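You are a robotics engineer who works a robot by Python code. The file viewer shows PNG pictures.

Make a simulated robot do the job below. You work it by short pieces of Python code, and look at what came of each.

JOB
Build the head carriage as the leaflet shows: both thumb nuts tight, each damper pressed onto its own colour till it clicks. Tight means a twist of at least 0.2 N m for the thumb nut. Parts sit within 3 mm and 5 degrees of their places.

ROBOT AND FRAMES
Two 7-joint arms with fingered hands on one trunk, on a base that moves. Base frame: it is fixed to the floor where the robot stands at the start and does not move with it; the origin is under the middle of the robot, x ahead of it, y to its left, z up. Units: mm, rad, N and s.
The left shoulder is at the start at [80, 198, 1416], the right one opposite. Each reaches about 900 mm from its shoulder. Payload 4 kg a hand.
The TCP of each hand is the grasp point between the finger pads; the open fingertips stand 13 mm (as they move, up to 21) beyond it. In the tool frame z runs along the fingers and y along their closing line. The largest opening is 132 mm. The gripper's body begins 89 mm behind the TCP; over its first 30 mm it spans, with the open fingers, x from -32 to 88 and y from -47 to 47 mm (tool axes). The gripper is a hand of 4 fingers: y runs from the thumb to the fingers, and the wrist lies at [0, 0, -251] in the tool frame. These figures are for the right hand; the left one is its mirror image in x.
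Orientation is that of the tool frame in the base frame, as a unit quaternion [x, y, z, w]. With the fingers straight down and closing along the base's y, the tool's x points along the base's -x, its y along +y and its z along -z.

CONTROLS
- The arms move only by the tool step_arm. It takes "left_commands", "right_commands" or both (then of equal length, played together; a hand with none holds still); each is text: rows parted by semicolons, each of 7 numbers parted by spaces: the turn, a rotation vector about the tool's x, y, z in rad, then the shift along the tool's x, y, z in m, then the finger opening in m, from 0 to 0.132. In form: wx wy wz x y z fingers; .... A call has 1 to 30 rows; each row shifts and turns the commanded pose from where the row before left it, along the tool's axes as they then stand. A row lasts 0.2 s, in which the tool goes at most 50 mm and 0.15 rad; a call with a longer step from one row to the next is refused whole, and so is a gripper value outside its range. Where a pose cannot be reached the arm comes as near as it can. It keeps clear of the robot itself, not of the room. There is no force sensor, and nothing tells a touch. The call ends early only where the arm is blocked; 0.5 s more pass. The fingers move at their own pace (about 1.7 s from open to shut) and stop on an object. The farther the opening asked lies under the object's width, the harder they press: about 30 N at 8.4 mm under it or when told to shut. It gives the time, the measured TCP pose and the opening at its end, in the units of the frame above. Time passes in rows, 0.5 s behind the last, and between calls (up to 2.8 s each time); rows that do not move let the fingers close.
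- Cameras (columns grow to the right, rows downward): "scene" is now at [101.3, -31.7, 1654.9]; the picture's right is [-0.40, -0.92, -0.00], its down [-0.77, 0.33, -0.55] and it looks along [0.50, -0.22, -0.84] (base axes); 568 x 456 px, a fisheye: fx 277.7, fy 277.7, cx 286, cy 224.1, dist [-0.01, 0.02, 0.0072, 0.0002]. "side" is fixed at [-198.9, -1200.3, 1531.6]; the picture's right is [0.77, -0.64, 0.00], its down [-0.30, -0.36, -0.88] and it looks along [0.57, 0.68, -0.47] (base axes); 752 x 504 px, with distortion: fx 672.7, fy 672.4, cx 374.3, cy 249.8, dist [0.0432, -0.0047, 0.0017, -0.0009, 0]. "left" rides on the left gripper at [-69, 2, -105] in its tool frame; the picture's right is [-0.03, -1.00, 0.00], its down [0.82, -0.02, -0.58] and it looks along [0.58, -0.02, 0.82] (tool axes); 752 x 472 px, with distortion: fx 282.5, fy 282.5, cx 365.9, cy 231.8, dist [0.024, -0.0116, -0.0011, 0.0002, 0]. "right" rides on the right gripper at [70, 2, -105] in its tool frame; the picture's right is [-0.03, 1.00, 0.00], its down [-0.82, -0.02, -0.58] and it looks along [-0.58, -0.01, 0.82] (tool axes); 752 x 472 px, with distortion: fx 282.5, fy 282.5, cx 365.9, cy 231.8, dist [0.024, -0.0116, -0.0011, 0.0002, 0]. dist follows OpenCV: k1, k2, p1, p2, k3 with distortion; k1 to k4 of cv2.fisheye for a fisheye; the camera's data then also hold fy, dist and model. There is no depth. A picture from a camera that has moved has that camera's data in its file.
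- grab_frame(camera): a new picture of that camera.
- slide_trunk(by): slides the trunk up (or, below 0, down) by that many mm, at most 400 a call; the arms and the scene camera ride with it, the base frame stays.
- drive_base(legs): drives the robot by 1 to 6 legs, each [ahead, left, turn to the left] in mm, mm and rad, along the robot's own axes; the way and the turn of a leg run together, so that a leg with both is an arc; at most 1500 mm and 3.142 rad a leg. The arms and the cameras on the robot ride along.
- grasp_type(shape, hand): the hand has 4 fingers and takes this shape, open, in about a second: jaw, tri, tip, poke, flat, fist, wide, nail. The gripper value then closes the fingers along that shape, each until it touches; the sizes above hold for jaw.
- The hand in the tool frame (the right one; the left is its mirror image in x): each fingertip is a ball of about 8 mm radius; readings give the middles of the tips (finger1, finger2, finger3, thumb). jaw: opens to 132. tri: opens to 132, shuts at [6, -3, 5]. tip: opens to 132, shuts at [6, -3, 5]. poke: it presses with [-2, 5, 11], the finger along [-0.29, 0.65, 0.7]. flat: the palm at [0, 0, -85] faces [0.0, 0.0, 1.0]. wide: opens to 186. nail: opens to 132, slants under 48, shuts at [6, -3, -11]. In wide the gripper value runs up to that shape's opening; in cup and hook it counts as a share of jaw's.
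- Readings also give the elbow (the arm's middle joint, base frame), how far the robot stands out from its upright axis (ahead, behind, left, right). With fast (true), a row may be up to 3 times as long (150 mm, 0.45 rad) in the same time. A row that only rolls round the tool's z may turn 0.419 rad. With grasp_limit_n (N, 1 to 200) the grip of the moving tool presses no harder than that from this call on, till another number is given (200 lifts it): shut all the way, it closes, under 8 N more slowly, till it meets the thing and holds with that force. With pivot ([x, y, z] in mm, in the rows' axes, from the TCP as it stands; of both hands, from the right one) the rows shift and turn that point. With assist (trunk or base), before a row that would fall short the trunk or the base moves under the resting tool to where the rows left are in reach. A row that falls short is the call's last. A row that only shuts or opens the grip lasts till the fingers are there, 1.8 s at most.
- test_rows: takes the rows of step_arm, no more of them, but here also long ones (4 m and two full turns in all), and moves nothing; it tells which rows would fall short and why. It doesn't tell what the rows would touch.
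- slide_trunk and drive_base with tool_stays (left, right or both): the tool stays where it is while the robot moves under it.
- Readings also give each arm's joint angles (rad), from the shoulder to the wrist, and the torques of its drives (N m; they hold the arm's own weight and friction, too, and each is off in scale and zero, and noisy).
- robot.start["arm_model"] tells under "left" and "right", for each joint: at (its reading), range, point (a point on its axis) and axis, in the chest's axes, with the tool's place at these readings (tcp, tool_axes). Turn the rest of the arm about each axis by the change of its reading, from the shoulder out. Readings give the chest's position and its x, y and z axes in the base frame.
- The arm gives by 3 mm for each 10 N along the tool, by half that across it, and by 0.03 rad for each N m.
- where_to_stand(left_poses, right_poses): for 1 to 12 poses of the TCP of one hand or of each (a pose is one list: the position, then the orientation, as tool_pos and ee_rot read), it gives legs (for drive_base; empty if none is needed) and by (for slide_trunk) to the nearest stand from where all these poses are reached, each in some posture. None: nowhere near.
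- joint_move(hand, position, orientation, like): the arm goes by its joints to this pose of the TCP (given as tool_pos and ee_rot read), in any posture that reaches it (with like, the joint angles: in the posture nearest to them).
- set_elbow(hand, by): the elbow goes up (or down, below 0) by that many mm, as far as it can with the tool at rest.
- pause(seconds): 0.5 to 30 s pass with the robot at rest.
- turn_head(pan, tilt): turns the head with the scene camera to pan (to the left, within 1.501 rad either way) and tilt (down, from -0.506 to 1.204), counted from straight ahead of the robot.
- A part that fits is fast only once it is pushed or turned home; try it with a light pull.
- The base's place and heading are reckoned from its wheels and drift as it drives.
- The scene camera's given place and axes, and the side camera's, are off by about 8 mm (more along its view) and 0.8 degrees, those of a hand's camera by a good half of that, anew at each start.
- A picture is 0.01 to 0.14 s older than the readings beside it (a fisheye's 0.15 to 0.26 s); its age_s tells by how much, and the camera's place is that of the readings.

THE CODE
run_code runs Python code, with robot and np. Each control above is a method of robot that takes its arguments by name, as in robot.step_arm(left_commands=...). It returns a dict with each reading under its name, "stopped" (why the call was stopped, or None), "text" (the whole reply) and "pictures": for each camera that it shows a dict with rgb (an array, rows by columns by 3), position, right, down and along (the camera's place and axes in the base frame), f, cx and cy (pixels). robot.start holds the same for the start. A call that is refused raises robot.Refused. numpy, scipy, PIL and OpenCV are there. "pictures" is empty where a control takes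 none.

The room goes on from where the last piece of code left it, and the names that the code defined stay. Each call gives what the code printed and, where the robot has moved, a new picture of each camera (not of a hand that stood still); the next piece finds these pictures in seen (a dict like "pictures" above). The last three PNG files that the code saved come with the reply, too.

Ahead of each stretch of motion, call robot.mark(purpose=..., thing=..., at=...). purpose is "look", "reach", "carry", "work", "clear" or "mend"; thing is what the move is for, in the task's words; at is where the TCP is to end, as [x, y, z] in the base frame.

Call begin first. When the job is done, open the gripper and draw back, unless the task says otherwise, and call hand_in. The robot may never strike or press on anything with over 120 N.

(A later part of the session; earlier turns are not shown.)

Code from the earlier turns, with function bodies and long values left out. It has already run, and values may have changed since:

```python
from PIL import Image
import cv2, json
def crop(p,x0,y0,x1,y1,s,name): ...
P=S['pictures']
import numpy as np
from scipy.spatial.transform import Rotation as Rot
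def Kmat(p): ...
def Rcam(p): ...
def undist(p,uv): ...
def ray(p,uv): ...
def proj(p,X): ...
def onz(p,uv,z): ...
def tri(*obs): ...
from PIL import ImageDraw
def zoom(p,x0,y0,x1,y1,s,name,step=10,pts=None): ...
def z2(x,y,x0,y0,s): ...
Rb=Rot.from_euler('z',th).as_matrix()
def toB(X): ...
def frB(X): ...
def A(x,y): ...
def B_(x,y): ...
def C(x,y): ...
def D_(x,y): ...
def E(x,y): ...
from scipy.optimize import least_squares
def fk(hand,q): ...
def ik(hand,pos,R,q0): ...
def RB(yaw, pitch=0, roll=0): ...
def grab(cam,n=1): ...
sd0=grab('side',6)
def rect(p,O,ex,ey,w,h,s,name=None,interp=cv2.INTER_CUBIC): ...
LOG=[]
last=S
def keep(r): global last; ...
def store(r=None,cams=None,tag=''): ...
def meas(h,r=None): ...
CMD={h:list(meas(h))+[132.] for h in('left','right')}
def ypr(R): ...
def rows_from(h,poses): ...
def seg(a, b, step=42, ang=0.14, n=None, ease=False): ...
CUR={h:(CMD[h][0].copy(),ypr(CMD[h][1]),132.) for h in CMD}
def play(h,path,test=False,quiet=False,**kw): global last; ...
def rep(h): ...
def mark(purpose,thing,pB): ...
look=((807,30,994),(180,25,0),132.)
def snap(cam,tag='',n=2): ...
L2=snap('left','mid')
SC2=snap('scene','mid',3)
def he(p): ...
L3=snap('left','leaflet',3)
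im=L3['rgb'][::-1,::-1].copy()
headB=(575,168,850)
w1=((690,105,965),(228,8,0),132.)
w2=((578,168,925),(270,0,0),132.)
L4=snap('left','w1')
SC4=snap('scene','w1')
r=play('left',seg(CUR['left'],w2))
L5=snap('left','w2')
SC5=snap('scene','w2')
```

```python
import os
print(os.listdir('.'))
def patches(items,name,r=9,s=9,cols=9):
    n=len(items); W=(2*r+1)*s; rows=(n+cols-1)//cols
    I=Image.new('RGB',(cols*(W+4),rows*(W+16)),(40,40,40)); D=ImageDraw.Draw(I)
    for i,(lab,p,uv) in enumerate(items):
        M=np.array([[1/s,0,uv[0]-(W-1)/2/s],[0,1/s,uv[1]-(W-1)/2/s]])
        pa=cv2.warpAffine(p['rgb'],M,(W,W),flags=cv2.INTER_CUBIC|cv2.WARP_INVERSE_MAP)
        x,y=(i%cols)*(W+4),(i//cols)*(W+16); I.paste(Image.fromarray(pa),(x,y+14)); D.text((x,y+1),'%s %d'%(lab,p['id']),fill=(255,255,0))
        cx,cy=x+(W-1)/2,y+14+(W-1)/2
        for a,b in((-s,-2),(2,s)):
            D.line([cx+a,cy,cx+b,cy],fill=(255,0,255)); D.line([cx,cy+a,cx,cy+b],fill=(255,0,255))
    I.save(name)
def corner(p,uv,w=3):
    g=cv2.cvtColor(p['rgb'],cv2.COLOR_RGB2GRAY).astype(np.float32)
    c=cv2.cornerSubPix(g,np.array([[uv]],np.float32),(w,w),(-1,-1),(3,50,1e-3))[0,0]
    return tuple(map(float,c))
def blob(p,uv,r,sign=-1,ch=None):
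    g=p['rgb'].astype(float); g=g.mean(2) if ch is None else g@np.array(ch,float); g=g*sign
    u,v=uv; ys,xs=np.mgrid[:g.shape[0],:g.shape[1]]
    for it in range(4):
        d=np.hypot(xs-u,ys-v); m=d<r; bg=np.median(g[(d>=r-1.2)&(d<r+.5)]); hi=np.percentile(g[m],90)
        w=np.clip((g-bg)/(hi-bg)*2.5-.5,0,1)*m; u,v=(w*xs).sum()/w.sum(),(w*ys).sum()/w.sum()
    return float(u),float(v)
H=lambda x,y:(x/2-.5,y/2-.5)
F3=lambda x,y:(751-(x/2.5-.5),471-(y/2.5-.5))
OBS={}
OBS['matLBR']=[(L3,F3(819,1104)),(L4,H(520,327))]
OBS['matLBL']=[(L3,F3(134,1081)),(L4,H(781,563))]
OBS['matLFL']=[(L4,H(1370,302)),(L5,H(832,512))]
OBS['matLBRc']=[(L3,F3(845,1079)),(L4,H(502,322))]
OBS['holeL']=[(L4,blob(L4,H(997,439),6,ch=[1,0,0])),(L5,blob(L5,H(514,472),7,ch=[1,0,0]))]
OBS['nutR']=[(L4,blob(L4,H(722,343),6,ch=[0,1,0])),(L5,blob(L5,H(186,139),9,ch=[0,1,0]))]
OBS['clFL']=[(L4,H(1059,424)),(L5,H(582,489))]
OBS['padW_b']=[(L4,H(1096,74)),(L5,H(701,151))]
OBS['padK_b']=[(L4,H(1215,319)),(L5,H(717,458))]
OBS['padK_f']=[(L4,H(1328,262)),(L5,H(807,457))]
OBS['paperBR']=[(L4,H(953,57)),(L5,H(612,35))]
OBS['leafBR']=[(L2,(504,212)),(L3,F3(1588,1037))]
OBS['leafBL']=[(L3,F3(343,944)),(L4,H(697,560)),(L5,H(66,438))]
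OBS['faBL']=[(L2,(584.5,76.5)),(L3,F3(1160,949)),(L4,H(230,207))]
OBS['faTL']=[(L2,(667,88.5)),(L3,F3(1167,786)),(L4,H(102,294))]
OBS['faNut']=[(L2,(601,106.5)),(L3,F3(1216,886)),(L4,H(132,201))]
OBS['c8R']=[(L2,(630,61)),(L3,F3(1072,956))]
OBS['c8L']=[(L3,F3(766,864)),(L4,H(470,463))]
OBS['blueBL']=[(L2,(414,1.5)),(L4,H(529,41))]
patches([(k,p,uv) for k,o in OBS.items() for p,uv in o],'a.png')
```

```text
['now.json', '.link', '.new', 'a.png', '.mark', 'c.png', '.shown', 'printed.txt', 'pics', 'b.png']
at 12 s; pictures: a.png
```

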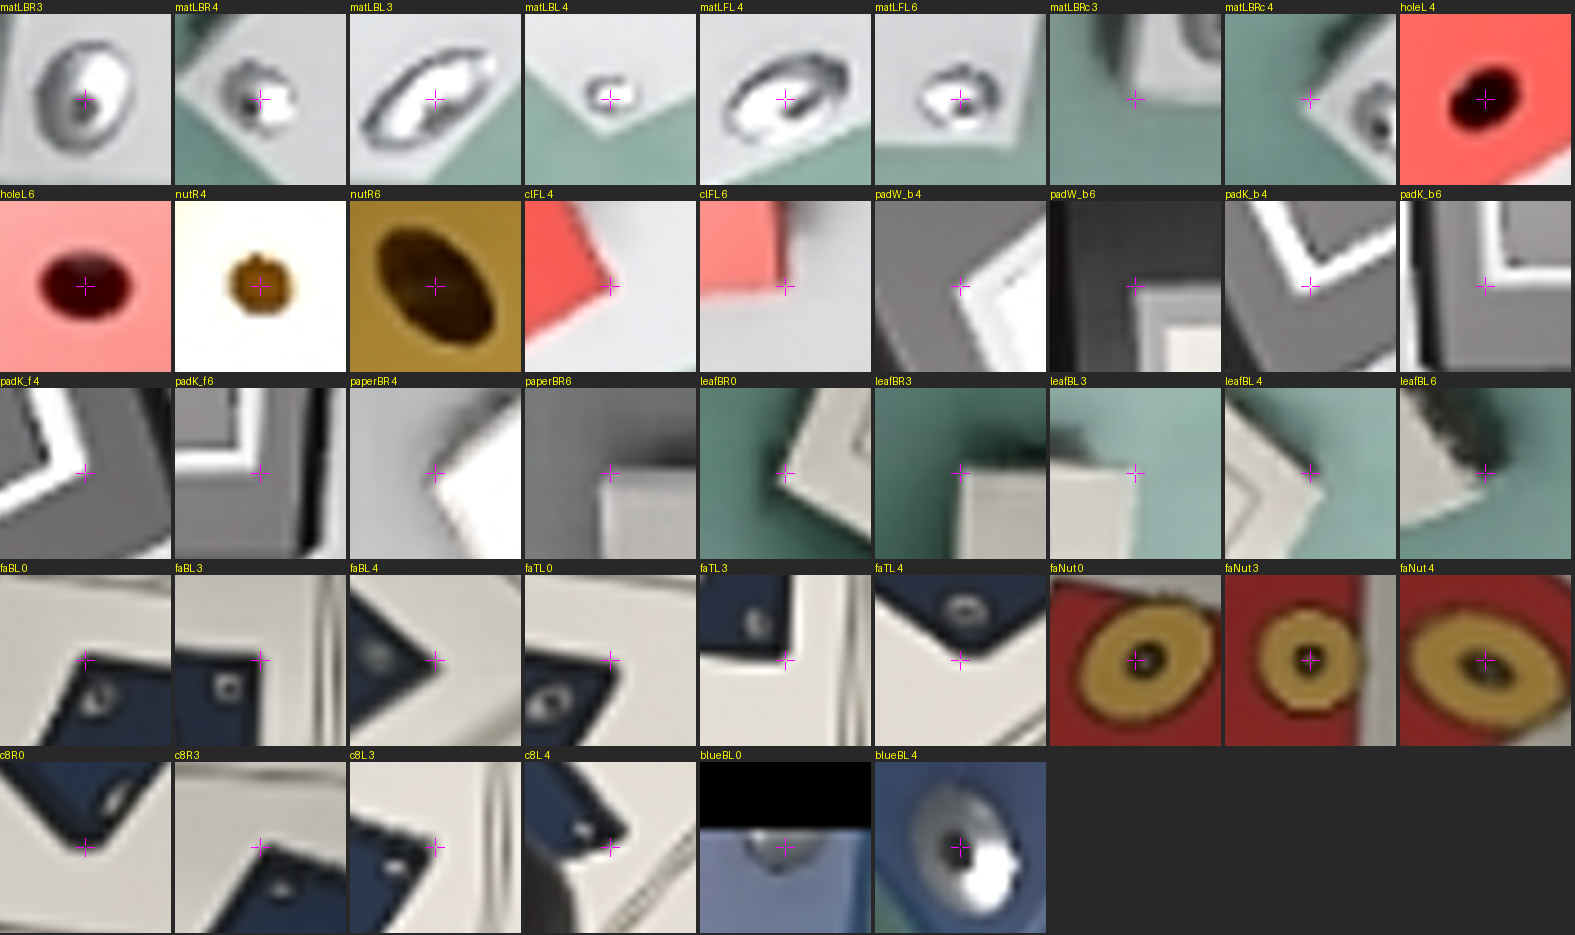

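```python
def adj(k,*ds):
    OBS[k]=[(p,(uv[0]+d[0],uv[1]+d[1])) for (p,uv),d in zip(OBS[k],ds)]
adj('matLBR',(-.1,-.1),(-.2,0));adj('matLBL',(-.7,0),(.1,-.4));adj('matLFL',(.2,0),(-.1,0));adj('clFL',(.2,.1),(-.4,.3))
adj('padW_b',(-.7,.3),(0,0));adj('padK_b',(-1.3,1),(-.1,-.2));adj('padK_f',(.2,0),(-.3,-.2))
adj('faBL',(-.2,-.9),(.2,-.7),(1.1,.7));adj('faTL',(1.3,.9),(.3,.1),(1,.2));adj('faNut',(1.2,.1),(-.1,0),(.2,.9));adj('c8L',(.3,-.3),(2.1,-2));adj('blueBL',(-.1,-1.6),(.3,.3))
for k in('matLBRc','paperBR','leafBR','leafBL','c8R'): OBS.pop(k)
DEL={'left':np.zeros(6),'right':np.zeros(6),'scene':np.zeros(6),'side':np.zeros(6)}
def cal(p,d=None):
    # calibrated camera, in the bench frame
    d=DEL[p['cam']] if d is None else d
    R=Rb.T@Rcam(p); q=dict(p); q['position']=toB(p['position'])+R@d[:3]; R=R@Rot.from_rotvec(d[3:]/1000).as_matrix()
    q['right'],q['down'],q['along']=R.T; return q
def BA(cams,keys=None,sig=0.5,extra=None,verbose=True):
    keys=keys or [k for k in OBS if len(OBS[k])>1]
    X0=np.array([tri(*[(cal(p),uv) for p,uv in OBS[k]])[0] for k in keys]); nc=len(cams)
    views={}
    for i,k in enumerate(keys):
        for p,uv in OBS[k]: views.setdefault(id(p),(p,[],[])); views[id(p)][1].append(i); views[id(p)][2].append(uv)
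    def f(x,det=False):
        D=dict(DEL); D.update({c:x[6*i:6*i+6] for i,c in enumerate(cams)}); X=x[6*nc:].reshape(-1,3); res=[];dd=[]
        for p,ii,uv in views.values():
            e=proj(cal(p,D[p['cam']]),X[ii])-np.array(uv); res.append(e.ravel()/sig); dd+=[(keys[i],p.get('id'),ee) for i,ee in zip(ii,e)]
        for c in cams: res.append(D[c]/(np.array([3,3,4,6,6,6]) if c in('left','right') else np.array([8,8,12,12,12,12])))
        if extra: res.append(extra(D,dict(zip(keys,X))))
        return dd if det else np.concatenate(res)
    r=least_squares(f,np.r_[np.concatenate([DEL[c] for c in cams]),X0.ravel()],loss='soft_l1',f_scale=2)
    sd_=np.sqrt(np.diag(np.linalg.inv(r.jac.T@r.jac)))
    for i,c in enumerate(cams): DEL[c]=r.x[6*i:6*i+6]; print(c,DEL[c],'+-',sd_[6*i:6*i+6])
    dd=f(r.x,True); print('rms',np.sqrt(np.mean([e@e for _,_,e in dd])/2),[(k,i,np.round(e,1).tolist()) for k,i,e in dd if np.linalg.norm(e)>1.0])
    Xs=dict(zip(keys,r.x[6*nc:].reshape(-1,3)))
    if verbose:
        for i,k in enumerate(keys): print('  ',k,Xs[k],sd_[6*nc+3*i:6*nc+3*i+3])
    return Xs
XS=BA(['left'])
print(sorted(os.listdir('pics')))
```

```text
left [-2.09  1.59  8.75 -1.02 -5.27  0.32] +- [0.8  0.81 0.84 2.78 2.61 2.94]
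rms 0.1718229288960698 []
   matLBR [813.81  69.13 826.55] [1.73 1.1  3.54]
   matLBL [814.55 272.67 824.33] [1.33 3.59 3.69]
   matLFL [530.76 273.55 824.66] [1.8  2.71 3.4 ]
   holeL [666.7  246.24 837.49] [1.1  1.61 2.2 ]
   nutR [737.12 129.96 838.38] [1.14 0.78 1.68]
   clFL [642.16 258.35 831.94] [1.07 1.82 2.39]
   padW_b [588.89 126.5  852.05] [0.66 0.47 1.6 ]
   padK_b [583.48 226.89 850.88] [1.06 1.51 2.28]
   padK_f [549.99 226.29 849.94] [1.34 1.73 2.58]
   faBL [853.49 -35.22 843.86] [2.48 0.61 3.1 ]
   faTL [880.27 -36.67 890.16] [2.88 0.65 2.63]
   faNut [863.53 -53.1  863.4 ] [2.66 0.73 2.88]
   c8L [871.13  96.64 857.37] [2.73 1.66 3.46]
   blueBL [719.59   8.19 827.77] [0.96 0.29 3.39]
['000_left.json', '000_left.png', '000_right.json', '000_right.png', '000_scene.json', '000_scene.png', '000_side.json', '000_side.png', '001_left.json', '001_left.png', '001_right.json', '001_right.png', '001_scene.json', '001_scene.png', '001_side.json', '001_side.png', '002_side.json', '002_side.png', '003_side.json', '003_side.png', '004_side.json', '004_side.png', '005_side.json', '005_side.png', '006_side.json', '006_side.png', '007_side.json', '007_side.png', '009_left.json', '009_left.png', '009_right.json', '009_right.png', '009_scene.json', '009_scene.png', '009_side.json', '009_side.png', '012_left.json', '012_left.png', '012_right.json', '012_right.png', '012_scene.json', '012_scene.png', '012_side.json', '012_side.png', '013_left.json', '013_left.png', '014_left.json', '014_left.png', '015_scene.json', '015_scene.png', '016_scene.json', '016_scene.png', '017_scene.json', '017_scene.png', '018_right.json', '018_right.png', '019_right.json', '019_right.png', '021_left.json', '021_left.png', '022_left.json', '022_left.png', '023_left.json', '023_left.png', '024_left.json',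 '024_left.png', '024_right.json', '024_right.png', '024_scene.json', '024_scene.png', '024_side.json', '024_side.png', '026_left.json', '026_left.png', '027_left.json', '027_left.png', '028_scene.json', '028_scene.png', '029_scene.json', '029_scene.png', '031_left.json', '031_left.png', '032_left.json', '032_left.png', '033_scene.json', '033_scene.png', '034_scene.json', '034_scene.png', '035_left.json', '035_left.png', '035_right.json', '035_right.png', '035_scene.json', '035_scene.png', '035_side.json', '035_side.png']
at 12 s; pictures: none, as the robot has not moved
```

```python
def loadpic(n,cam):
    j=json.load(open('pics/%03d_%s.json'%(n,cam))); p={k:(np.array(v) if isinstance(v,list) else v) for k,v in j.items()}
    p['rgb']=np.array(Image.open('pics/%03d_%s.png'%(n,cam)).convert('RGB')); p['cam']=cam; p['id']=len(LOG); LOG.append(p); return p
L1=loadpic(9,'left'); print({k:v for k,v in L1.items() if k!='rgb'})
zoom(L1,70,0,330,120,6,'a.png'); zoom(L1,330,0,590,120,6,'b.png'); zoom(L2,220,0,470,345,4,'c.png')
```

```text
{'position': array([ 576.8, -336.7, 1091.6]), 'right': array([-0.24, -0.97, -0.  ]), 'down': array([-0.79,  0.19,  0.58]), 'along': array([-0.56,  0.14, -0.82]), 'f': 282.5, 'cx': 365.9, 'cy': 231.8, 'fy': 282.5, 'dist': array([ 0.02, -0.01, -0.  ,  0.  ,  0.  ]), 'model': 'radial', 'age_s': 0.094, 'cam': 'left', 'id': 8}
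at 12 s; pictures: a.png, b.png, c.png
```

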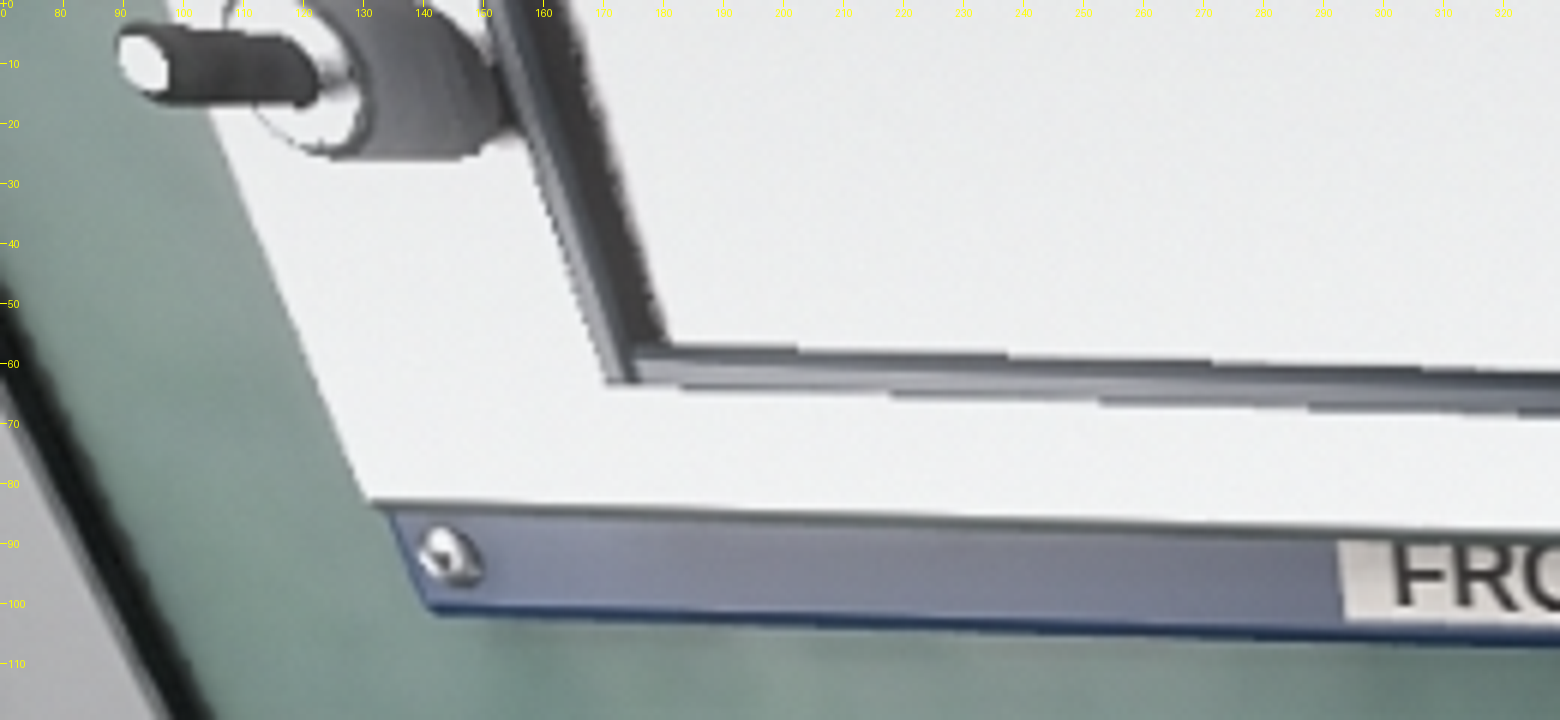

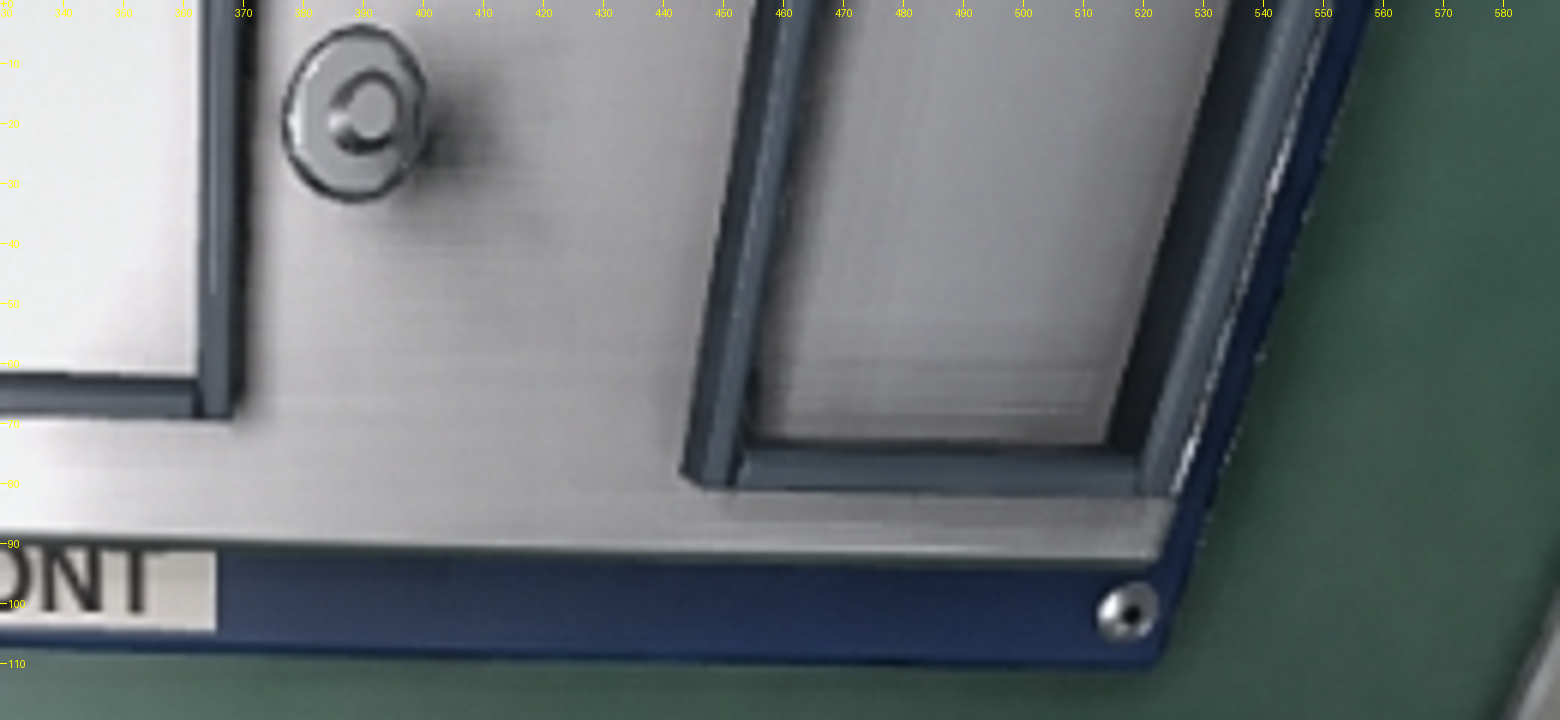

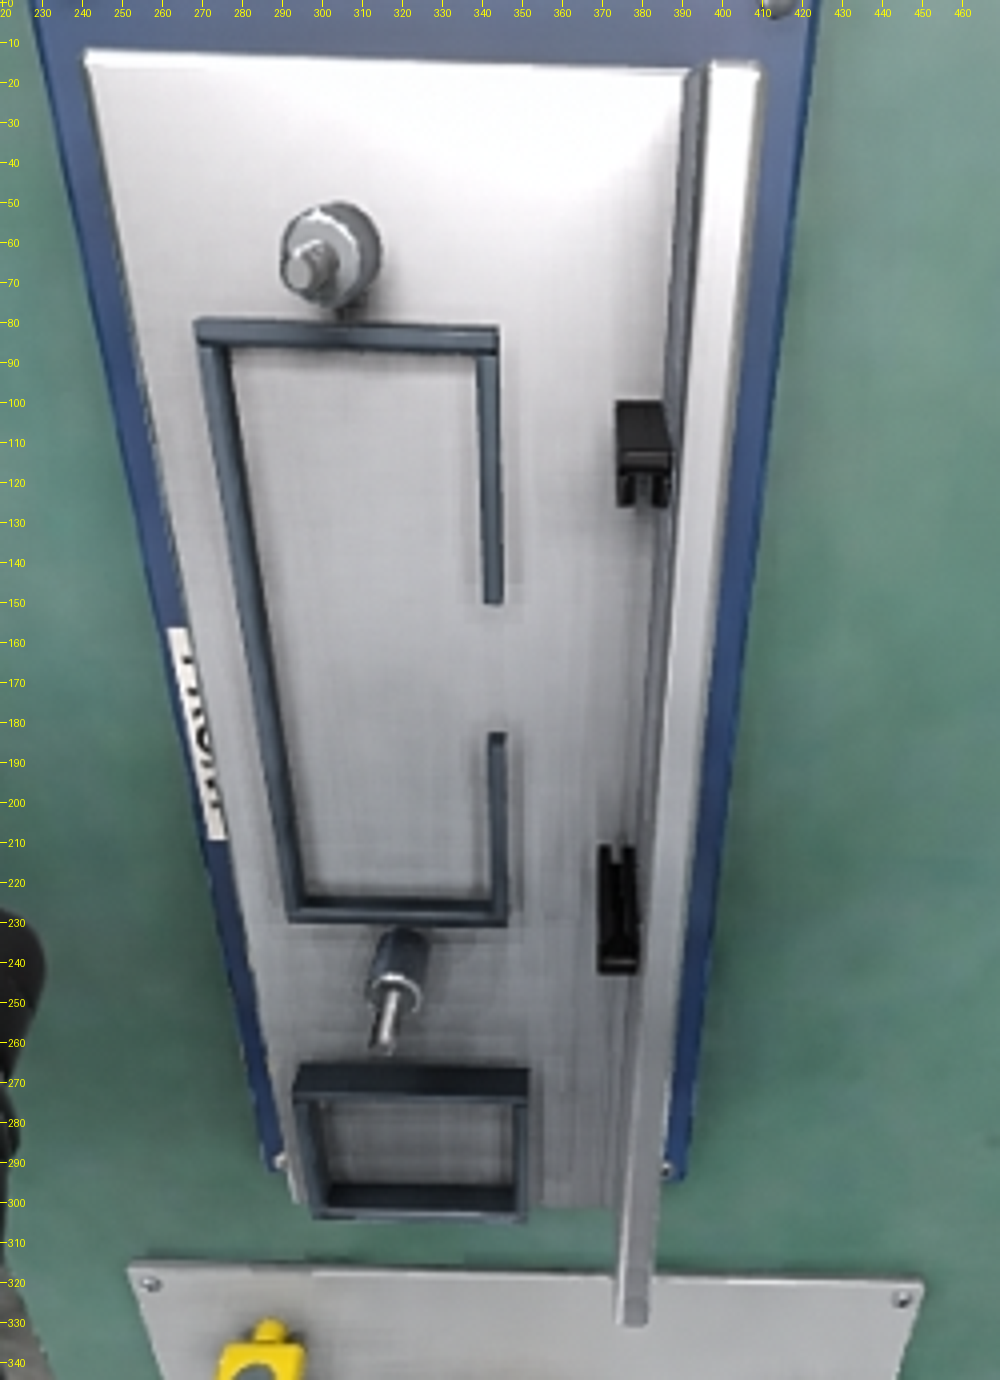

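```python
a_=lambda x,y:z2(x,y,70,0,6); b_=lambda x,y:z2(x,y,330,0,6); c_=lambda x,y:z2(x,y,220,0,4)
sd0['cam']='side'; sd0['id']=100
OBS['studL']=[(L1,a_(143,63)),(L2,c_(299,272)),(sd0,A(819,331))]
OBS['studR']=[(L1,b_(372,106)),(L2,c_(381,1047)),(sd0,A(1085,587))]
OBS['frFL']=[(L1,a_(606,383)),(L2,c_(195,321))]
OBS['frFR']=[(L1,b_(233,419)),(L2,c_(288,922))]
OBS['frFLi']=[(L1,a_(671,343)),(L2,c_(232,349))]
OBS['frFRi']=[(L1,b_(196,378)),(L2,c_(304,896))]
OBS['pkFRi']=[(L1,b_(1104,442)),(L2,c_(329,1184))]
OBS['lblL']=[(L1,a_(1346,619)),(L2,c_(168,629))]
OBS['lblR']=[(L1,b_(216,630)),(L2,c_(208,839))]
OBS['blueFL']=[(L1,a_(451,556)),(sd0,A(590,537))]
OBS['blueFR']=[(L1,b_(1128,611)),(sd0,B_(137,239))]
OBS['blueBR']=[(L2,c_(664,1168)),(sd0,B_(500,136))]
OBS['matRFL']=[(L2,c_(151,1283)),(sd0,B_(64,424))]
OBS['matRBL']=[(L2,c_(902,1299)),(sd0,B_(883,182))]
OBS['matLBR'].append((sd0,A(1204,299))); OBS['matLBL'].append((sd0,A(912,60))); OBS['matLFL'].append((sd0,A(88,214)))
OBS['holeL'].append((sd0,A(524,131))); OBS['nutR'].append((sd0,A(883,228)))
OBS['nutL']=[(L4,blob(L4,H(839,476),5,ch=[0,1,0])),(sd0,A(763,115))]
OBS['holeR']=[(L4,blob(L4,H(810,137),9,ch=[1,0,0])),(sd0,A(708,331))]
OBS['matLFR']=[(L1,(108.5,160)),(sd0,A(312,491))]
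XS=BA(['left','side'])
```

```text
left [-2.27  1.26  8.69 -2.65 -3.85  0.45] +- [0.48 0.74 0.69 2.36 1.39 1.38]
side [-3.66 -1.44  1.48 -0.15 -1.61  8.78] +- [3.66 4.35 6.47 2.93 2.43 3.55]
rms 0.15878426545081664 []
   matLBR [814.48  69.47 825.35] [0.88 0.39 1.82]
   matLBL [814.7  273.44 823.9 ] [1.13 2.1  2.36]
   matLFL [530.91 272.7  825.87] [0.74 1.47 1.87]
   holeL [666.32 245.92 838.11] [0.62 1.22 1.76]
   nutR [736.74 130.06 838.54] [0.78 0.3  1.37]
   clFL [641.91 258.25 832.28] [0.54 1.65 2.18]
   padW_b [588.83 126.47 852.15] [0.28 0.36 1.43]
   padK_b [583.36 226.64 851.32] [0.45 1.36 2.  ]
   padK_f [549.94 225.99 850.42] [0.78 1.59 2.27]
   faBL [854.52 -35.35 842.62] [1.3  0.56 1.77]
   faTL [881.22 -36.72 889.36] [1.42 0.59 1.41]
   faNut [864.63 -53.31 862.24] [1.36 0.69 1.64]
   c8L [871.65  97.03 856.83] [2.09 0.71 2.49]
   blueBL [719.9    8.17 826.66] [0.5  0.26 1.64]
   studL [642.74 -29.68 896.19] [0.21 0.27 1.08]
   studR [ 642.69 -186.6   895.19] [0.28 0.36 1.24]
   frFL [615.57 -41.37 862.9 ] [0.24 0.29 1.19]
   frFR [ 615.1  -174.99  861.99] [0.33 0.4  1.45]
   frFLi [619.33 -46.67 856.48] [0.27 0.3  1.22]
   frFRi [ 618.53 -170.62  856.6 ] [0.32 0.39 1.46]
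   pkFRi [ 613.89 -276.72  857.24] [0.45 0.96 1.97]
   lblL [ 586.06 -112.95  827.46] [0.38 0.35 1.49]
   lblR [ 585.49 -173.29  825.95] [0.46 0.46 1.68]
   blueFL [590.6   10.   826.08] [0.47 1.39 2.1 ]
   blueFR [ 590.14 -300.85  825.92] [0.52 0.82 1.77]
   blueBR [ 719.65 -299.88  825.89] [0.75 1.37 1.66]
   matRFL [ 530.26 -371.22  823.89] [0.96 1.67 1.62]
   matRBL [ 815.03 -370.84  823.5 ] [1.05 1.69 1.77]
   nutL [737.89 223.19 838.95] [1.37 2.19 2.81]
   holeR [661.41  90.01 838.42] [0.41 0.45 1.88]
   matLFR [530.8   69.7  826.34] [0.79 1.7  2.01]
at 12 s; pictures: none, as the robot has not moved
```

```python
def top(p,u0,u1,v0,v1,z,s=6,name=None,step=10,marks=None):
    # seen from above: u up, v to the left
    im=rect(cal(p),[u1,v1,z],[0,-1,0],[-1,0,0],v1-v0,u1-u0,s)
    I=Image.fromarray(im); D=ImageDraw.Draw(I)
    for v in range(int(np.ceil(v0/step))*step,int(v1)+1,step):
        X=(v1-v)*s; D.line([X,0,X,6],fill=(0,255,0)); D.text((X-8,7),str(v),fill=(0,255,0))
    for u in range(int(np.ceil(u0/step))*step,int(u1)+1,step):
        Y=(u1-u)*s; D.line([0,Y,6,Y],fill=(0,255,0)); D.text((8,Y-5),str(u),fill=(0,255,0))
    for poly in marks or []:
        q=[((v1-b)*s,(u1-a)*s) for a,b in poly]
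        if len(q)==1: x,y=q[0]; D.line([x-5,y,x+5,y],fill=(0,255,255)); D.line([x,y-5,x,y+5],fill=(0,255,255))
        else: D.line(q+[q[0]],fill=(0,255,255))
    if name: I.save(name)
    return I
def stack(ims,name,horiz=False):
    if horiz:
        I=Image.new('RGB',(sum(i.width+4 for i in ims),max(i.height for i in ims))); x=0
        for i in ims: I.paste(i,(x,0)); x+=i.width+4
    else:
        I=Image.new('RGB',(max(i.width for i in ims),sum(i.height+4 for i in ims))); y=0
        for i in ims: I.paste(i,(0,y)); y+=i.height+4
    I.save(name)
stack([top(L5,535,615,100,250,851.5,8),top(L4,535,615,100,250,851.5,8)],'a.png')
top(L2,600,720,-220,-10,856.5,7,'b.png')
HE={}
def heavg(h):
    ps=[p for p in LOG if p['cam']==h and 'r' in p]+[P[h]]
    t=np.mean([he(p)[0] for p in ps],0); R=Rot.from_matrix([he(p)[1] for p in ps]).mean().as_matrix(); HE[h]=(t,R); print(h,len(ps),t,np.std([he(p)[0] for p in ps],0))
heavg('left');heavg('right')
def tool(p):
    t,R=HE[p['cam']]; Rt=Rcam(p)@R.T; return toB(p['position']-Rt@t),Rb.T@Rt
for p in(L2,L3,L4,L5): print(tool(p)[0],ypr(tool(p)[1]))
```

```text
left 5 [ -69.67    1.91 -104.84] [0.86 1.21 0.57]
right 2 [  70.18    0.34 -104.95] [0.93 0.25 0.39]
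[691.2  -73.11 995.79] [90.18 -0.36 -0.03]
[806.15  32.92 994.31] [-179.76   25.05   -0.23]
[688.57 107.6  967.05] [-131.55    8.11   -0.19]
[575.7  170.04 926.38] [-89.62   0.2   -0.14]
at 12 s; pictures: a.png, b.png
```

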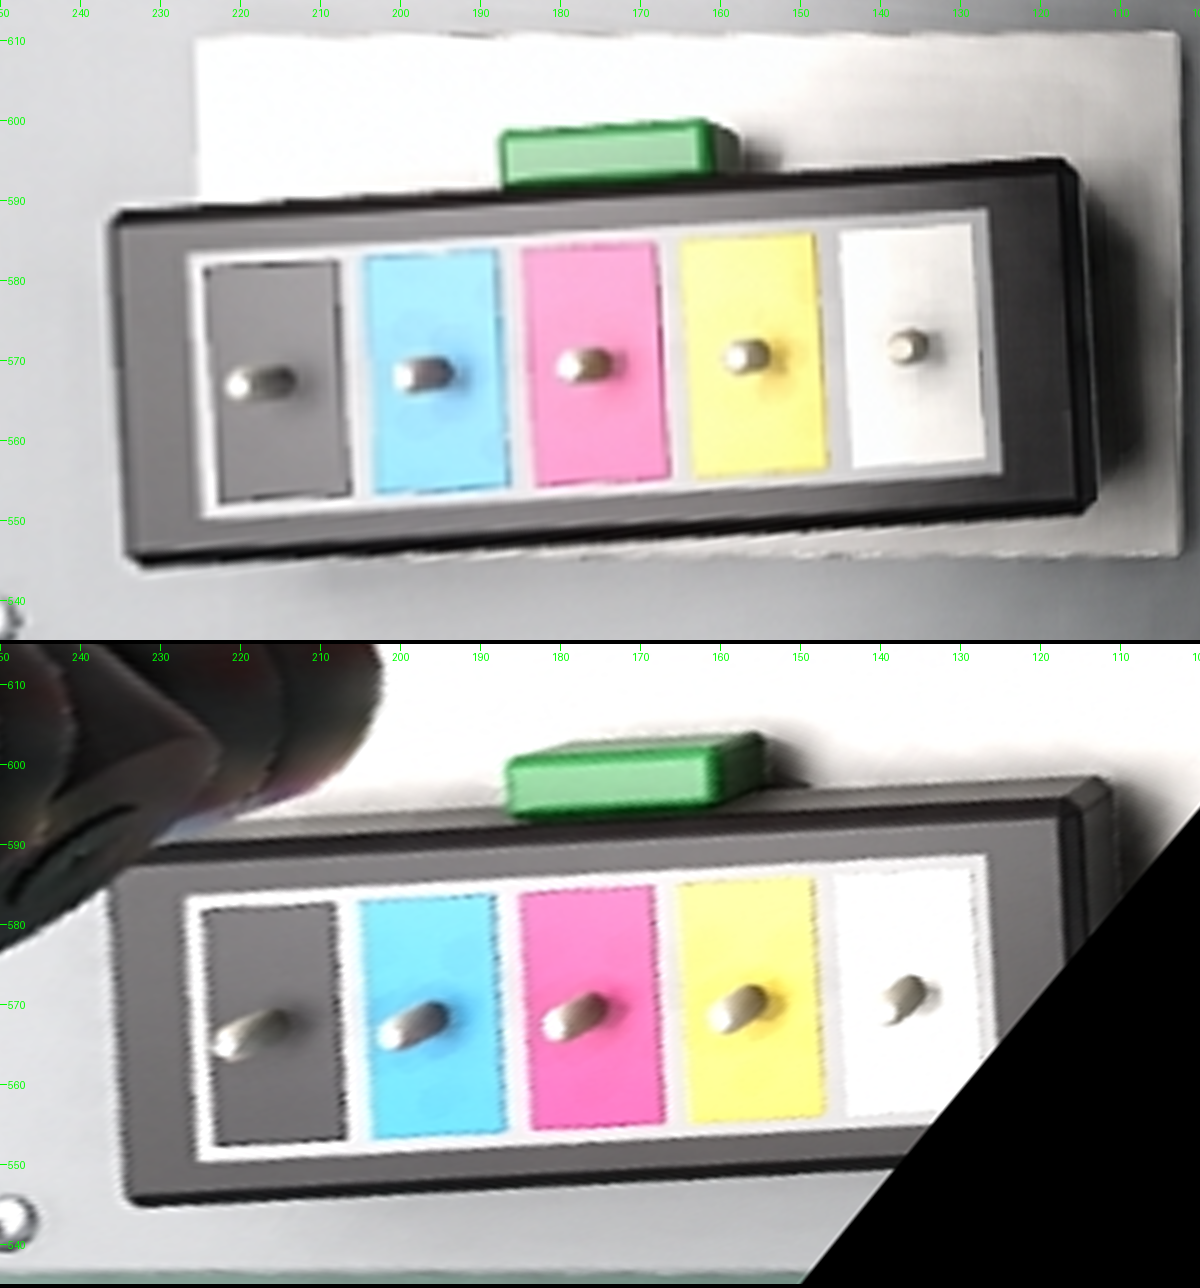

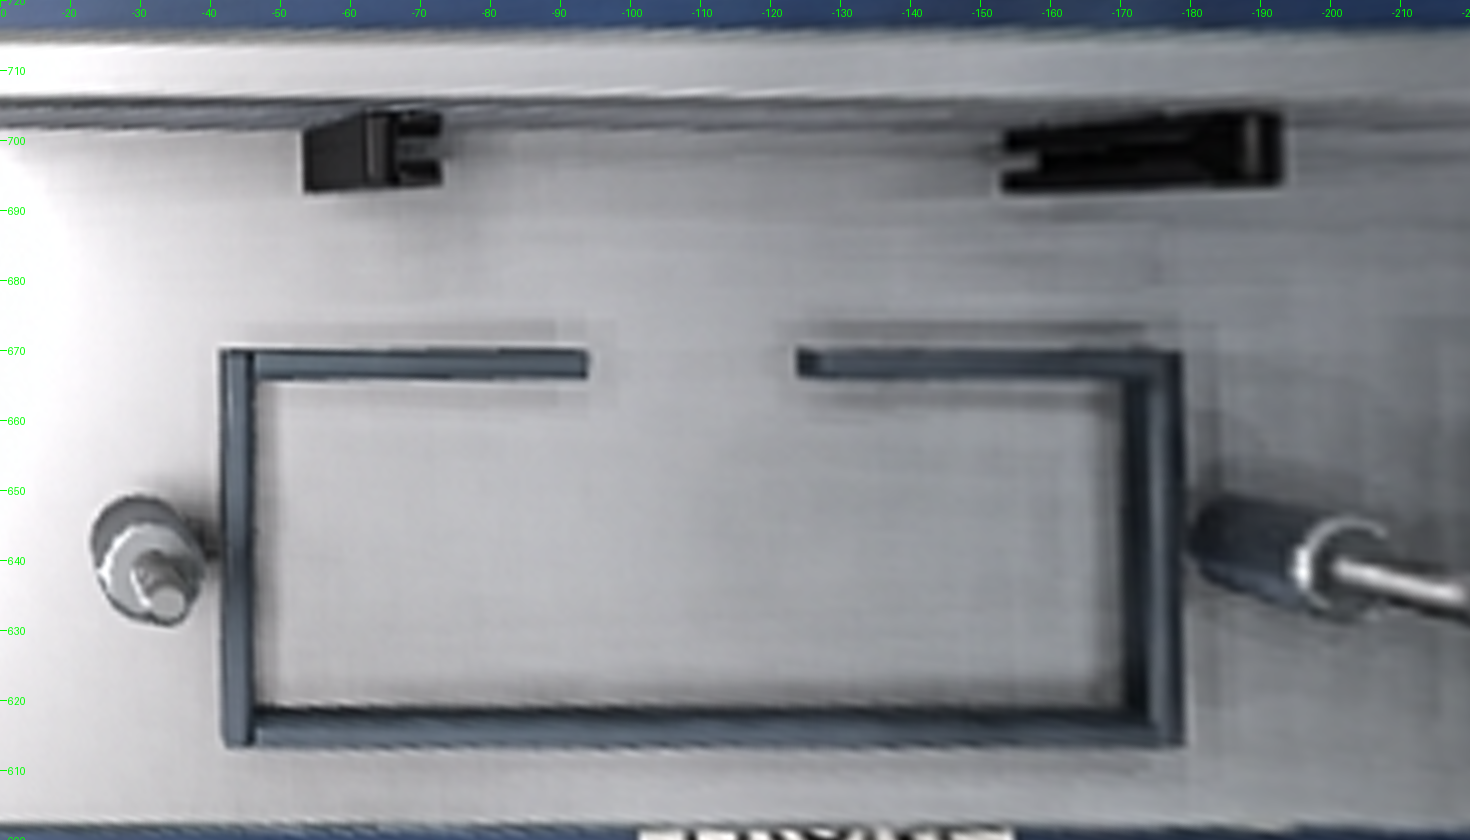

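```python
HE['left']=(np.array([-69.4,1.95,-104.9]),HE['left'][1])
def anchor(h,p,dz=True):
    t,R=tool(p); e=ypr(R); e[0]+=360*np.round((CUR[h][1][0]-e[0])/360)
    print('anchor shift',t-CUR[h][0],e-CUR[h][1])
    CMD[h][0],CMD[h][1]=t.copy(),R; CUR[h]=(t.copy(),e,CUR[h][2])
anchor('left',L5)
print('tray',tri((cal(L4),np.add(H(953,57),(-.4,.8))),(cal(L5),np.add(H(612,35),(-1.1,.4)))))
g=((571.5,175.7,878),(273,0,0),72.)
r=play('left',seg(CUR['left'],g,n=4,ease=True)); print(r['left_fingertips'])
L6=snap('left','overhead'); print(tool(L6)[0],ypr(tool(L6)[1]))
top(L6,520,625,100,250,851,8,'a.png')
```

```text
anchor shift [-2.34  1.76  1.32] [ 0.38  0.2  -0.14]
tray (array([615.12, 102.26, 828.09]), [0.0, 0.0])
t 13.5 left pos [570.29 177.22 877.1 ] ypr [-87.39  -0.39  -0.14] err [-1.21  1.52 -0.9 ] rot [-0.14  0.39 -0.39] w 78.2 
   q [0.394, 0.003, -0.054, 1.897, 2.264, 2.354, 1.918] tq [-0.01, 9.08, 9.01, 7.53, 0.17, 0.02, 0.01]
[[-18.2, 45.3, 5.6], [17.6, 45.8, 5.0], [17.9, -45.2, 4.5], [-18.2, -47.7, 6.0]]
[571.13 175.24 878.44] [-87.31  -0.39  -0.08]
at 14 s; pictures: scene, left, side, a.png
```

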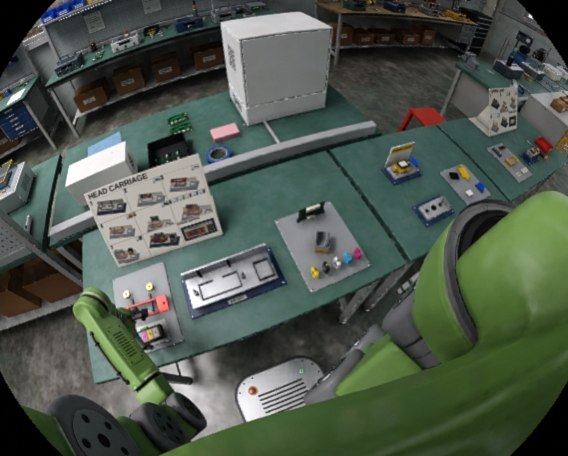

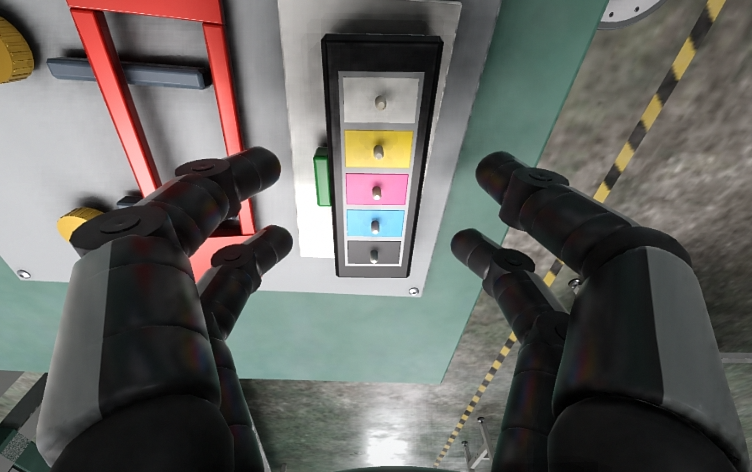

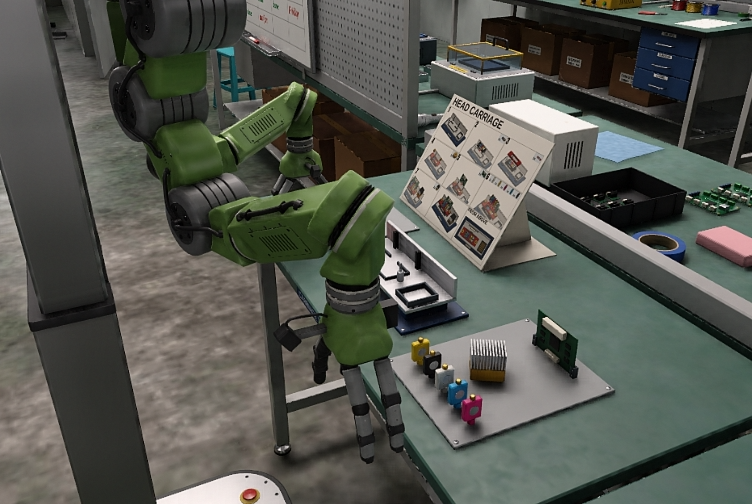

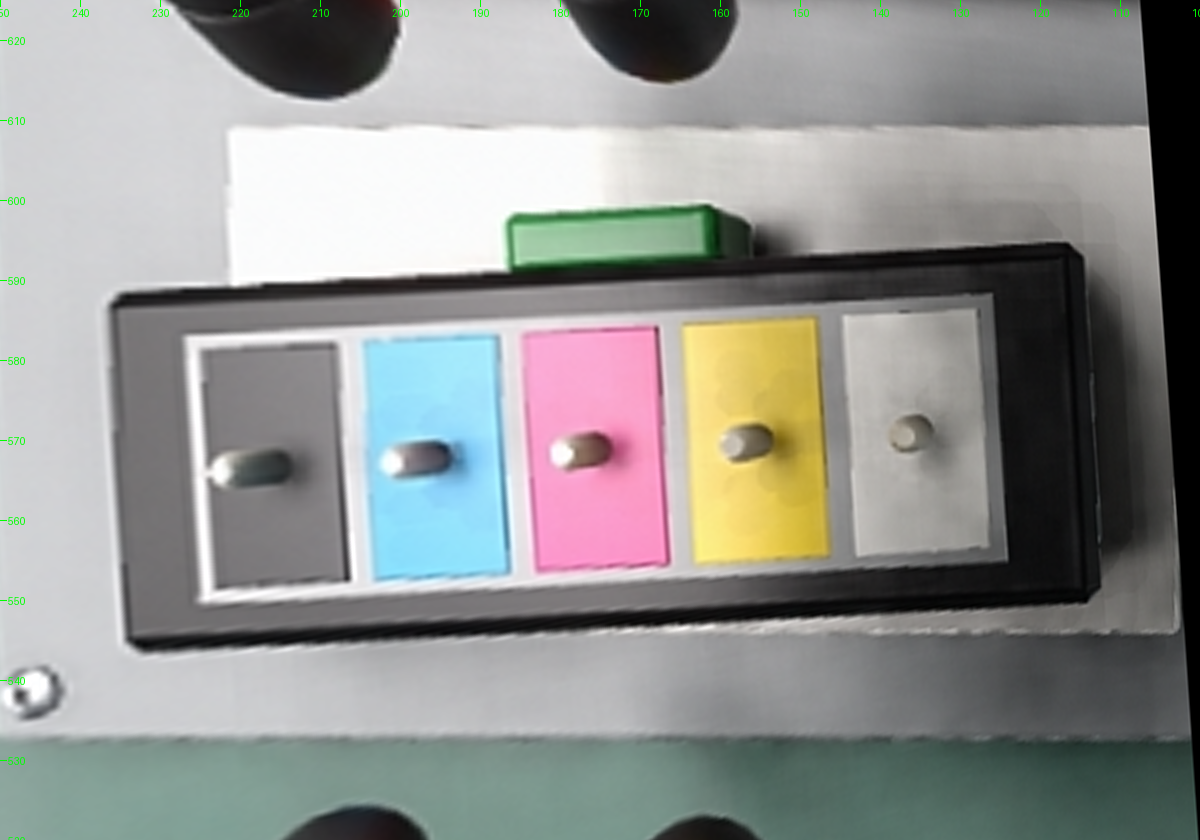

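```python
def tool2B(p,X):
    t,R=tool(p); return np.array(X,float)@R.T+t
def over(p,box,s,name=None,pts=(),polys=(),balls=()):
    x0,y0,x1,y1=box; I=Image.fromarray(p['rgb'][y0:y1,x0:x1]).resize(((x1-x0)*s,(y1-y0)*s),Image.BICUBIC); D=ImageDraw.Draw(I); c=cal(p)
    f=lambda X:[((u-x0+.5)*s,(v-y0+.5)*s) for u,v in proj(c,X)]
    for x in range((x0+19)//20*20,x1,20): X=(x-x0+.5)*s; D.line([X,0,X,6],fill=(255,255,0)); D.text((X-8,7),str(x),fill=(255,255,0))
    for y in range((y0+19)//20*20,y1,20): Y=(y-y0+.5)*s; D.line([0,Y,6,Y],fill=(255,255,0)); D.text((8,Y-5),str(y),fill=(255,255,0))
    if len(pts):
        for x,y in f(pts): D.line([x-5,y,x+5,y],fill=(0,255,0)); D.line([x,y-5,x,y+5],fill=(0,255,0))
    for poly in polys: q=f(poly); D.line(q+[q[0]],fill=(0,255,255))
    for X,rad in balls:
        d=X-c['position']; d/=np.linalg.norm(d); a=np.cross(d,[1,.3,.2]); a/=np.linalg.norm(a); b=np.cross(d,a)
        q=f([X+rad*(a*np.cos(t)+b*np.sin(t)) for t in np.linspace(0,2*np.pi,40)]); D.line(q,fill=(0,255,0))
    if name: I.save(name)
    return I
tips=lambda w:[[sx*18,sy*(w/2+8),5] for sx in(-1,1) for sy in(-1,1)]
stack([over(L6,(200,130,560,290),4,balls=[(X,8) for X in tool2B(L6,tips(72))]),over(L5,(150,130,600,290),3,balls=[(X,8) for X in tool2B(L5,tips(132))])],'a.png')
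```

```text
at 14 s; pictures: a.png
```

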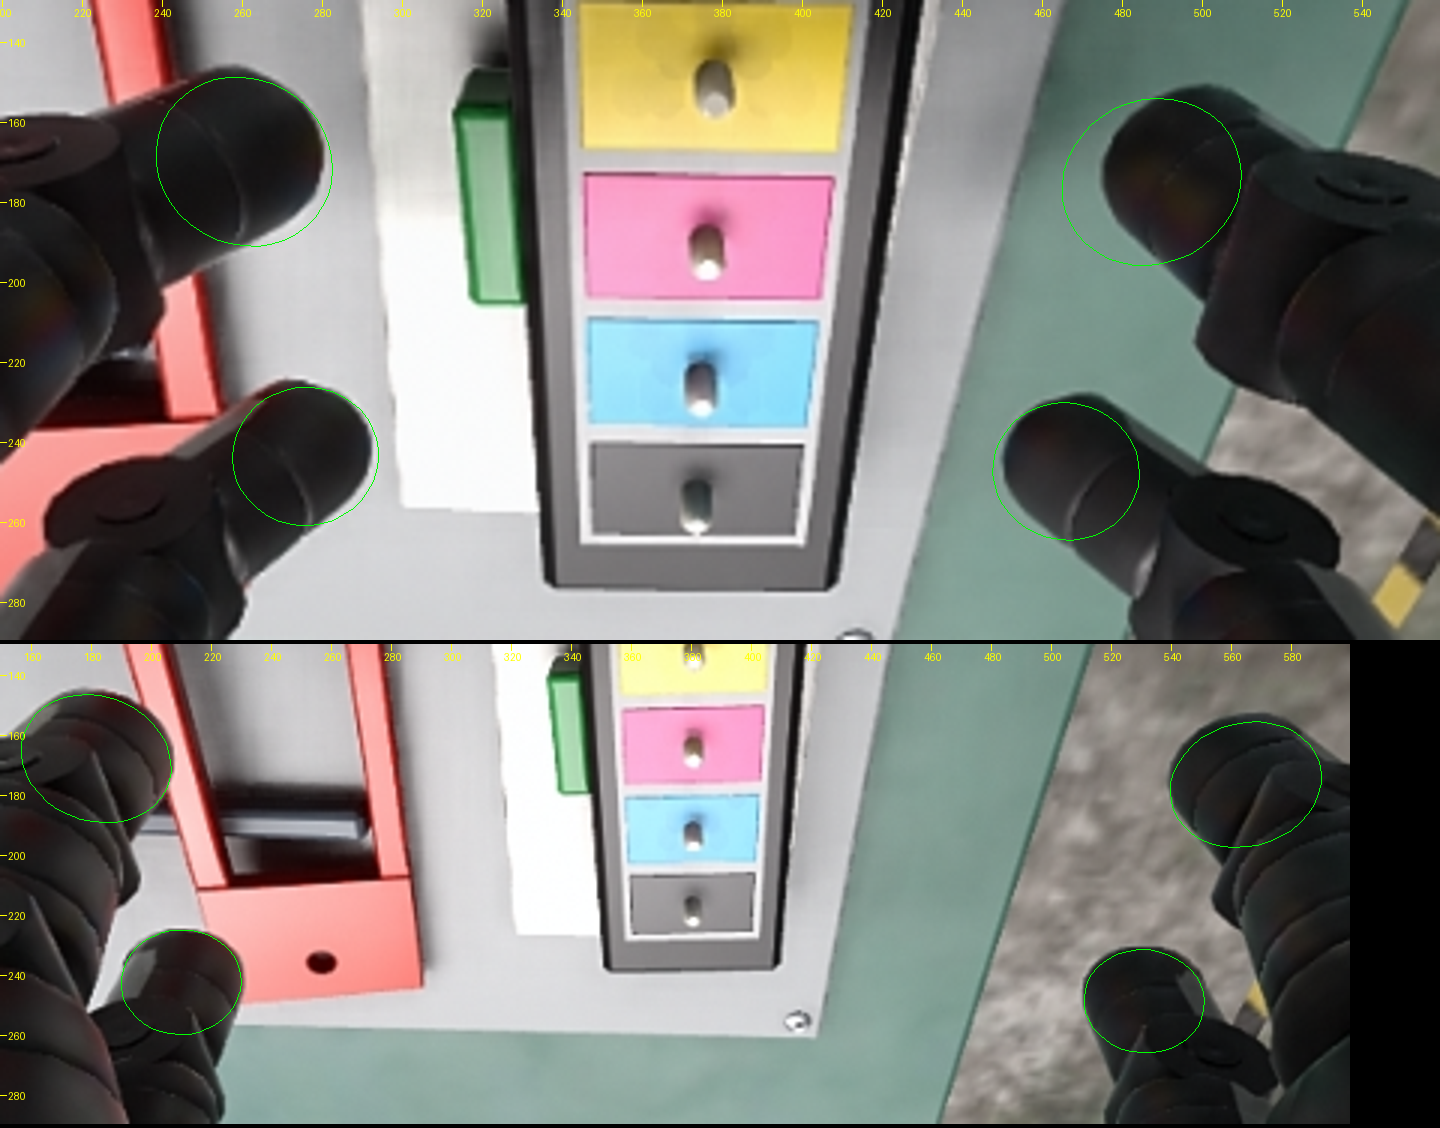

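```python
g=((571.8,175.7,850.3),(273.2,0.2,0),72.)
path=seg(CUR['left'],g,n=2,ease=True); path+=[(np.array(g[0]),np.array(g[1]),20.)]
r=play('left',path,grasp_limit_n=20); print(r['left_fingertips'])
L7=snap('left','gripHead'); print(tool(L7)[0],ypr(tool(L7)[1]))
top(L7,520,625,100,250,851,8,'a.png')
```

```text
t 15.6 left pos [571.39 176.17 849.4 ] ypr [-86.82   0.16   0.03] err [-0.41  0.47 -0.9 ] rot [ 0.03  0.04 -0.02] w 44.3 
   q [0.393, 0.009, -0.094, 1.847, 2.372, 2.187, 2.037] tq [-0.19, 10.74, 9.32, 7.78, 0.1, 0.03, -0.06]
[[-17.9, 27.3, 4.1], [18.3, 32.0, 5.1], [17.4, -29.4, 4.7], [-18.3, -28.9, 5.3]]
[571.36 175.62 849.47] [-86.88   0.15   0.07]
at 16 s; pictures: scene, left, side, a.png
```

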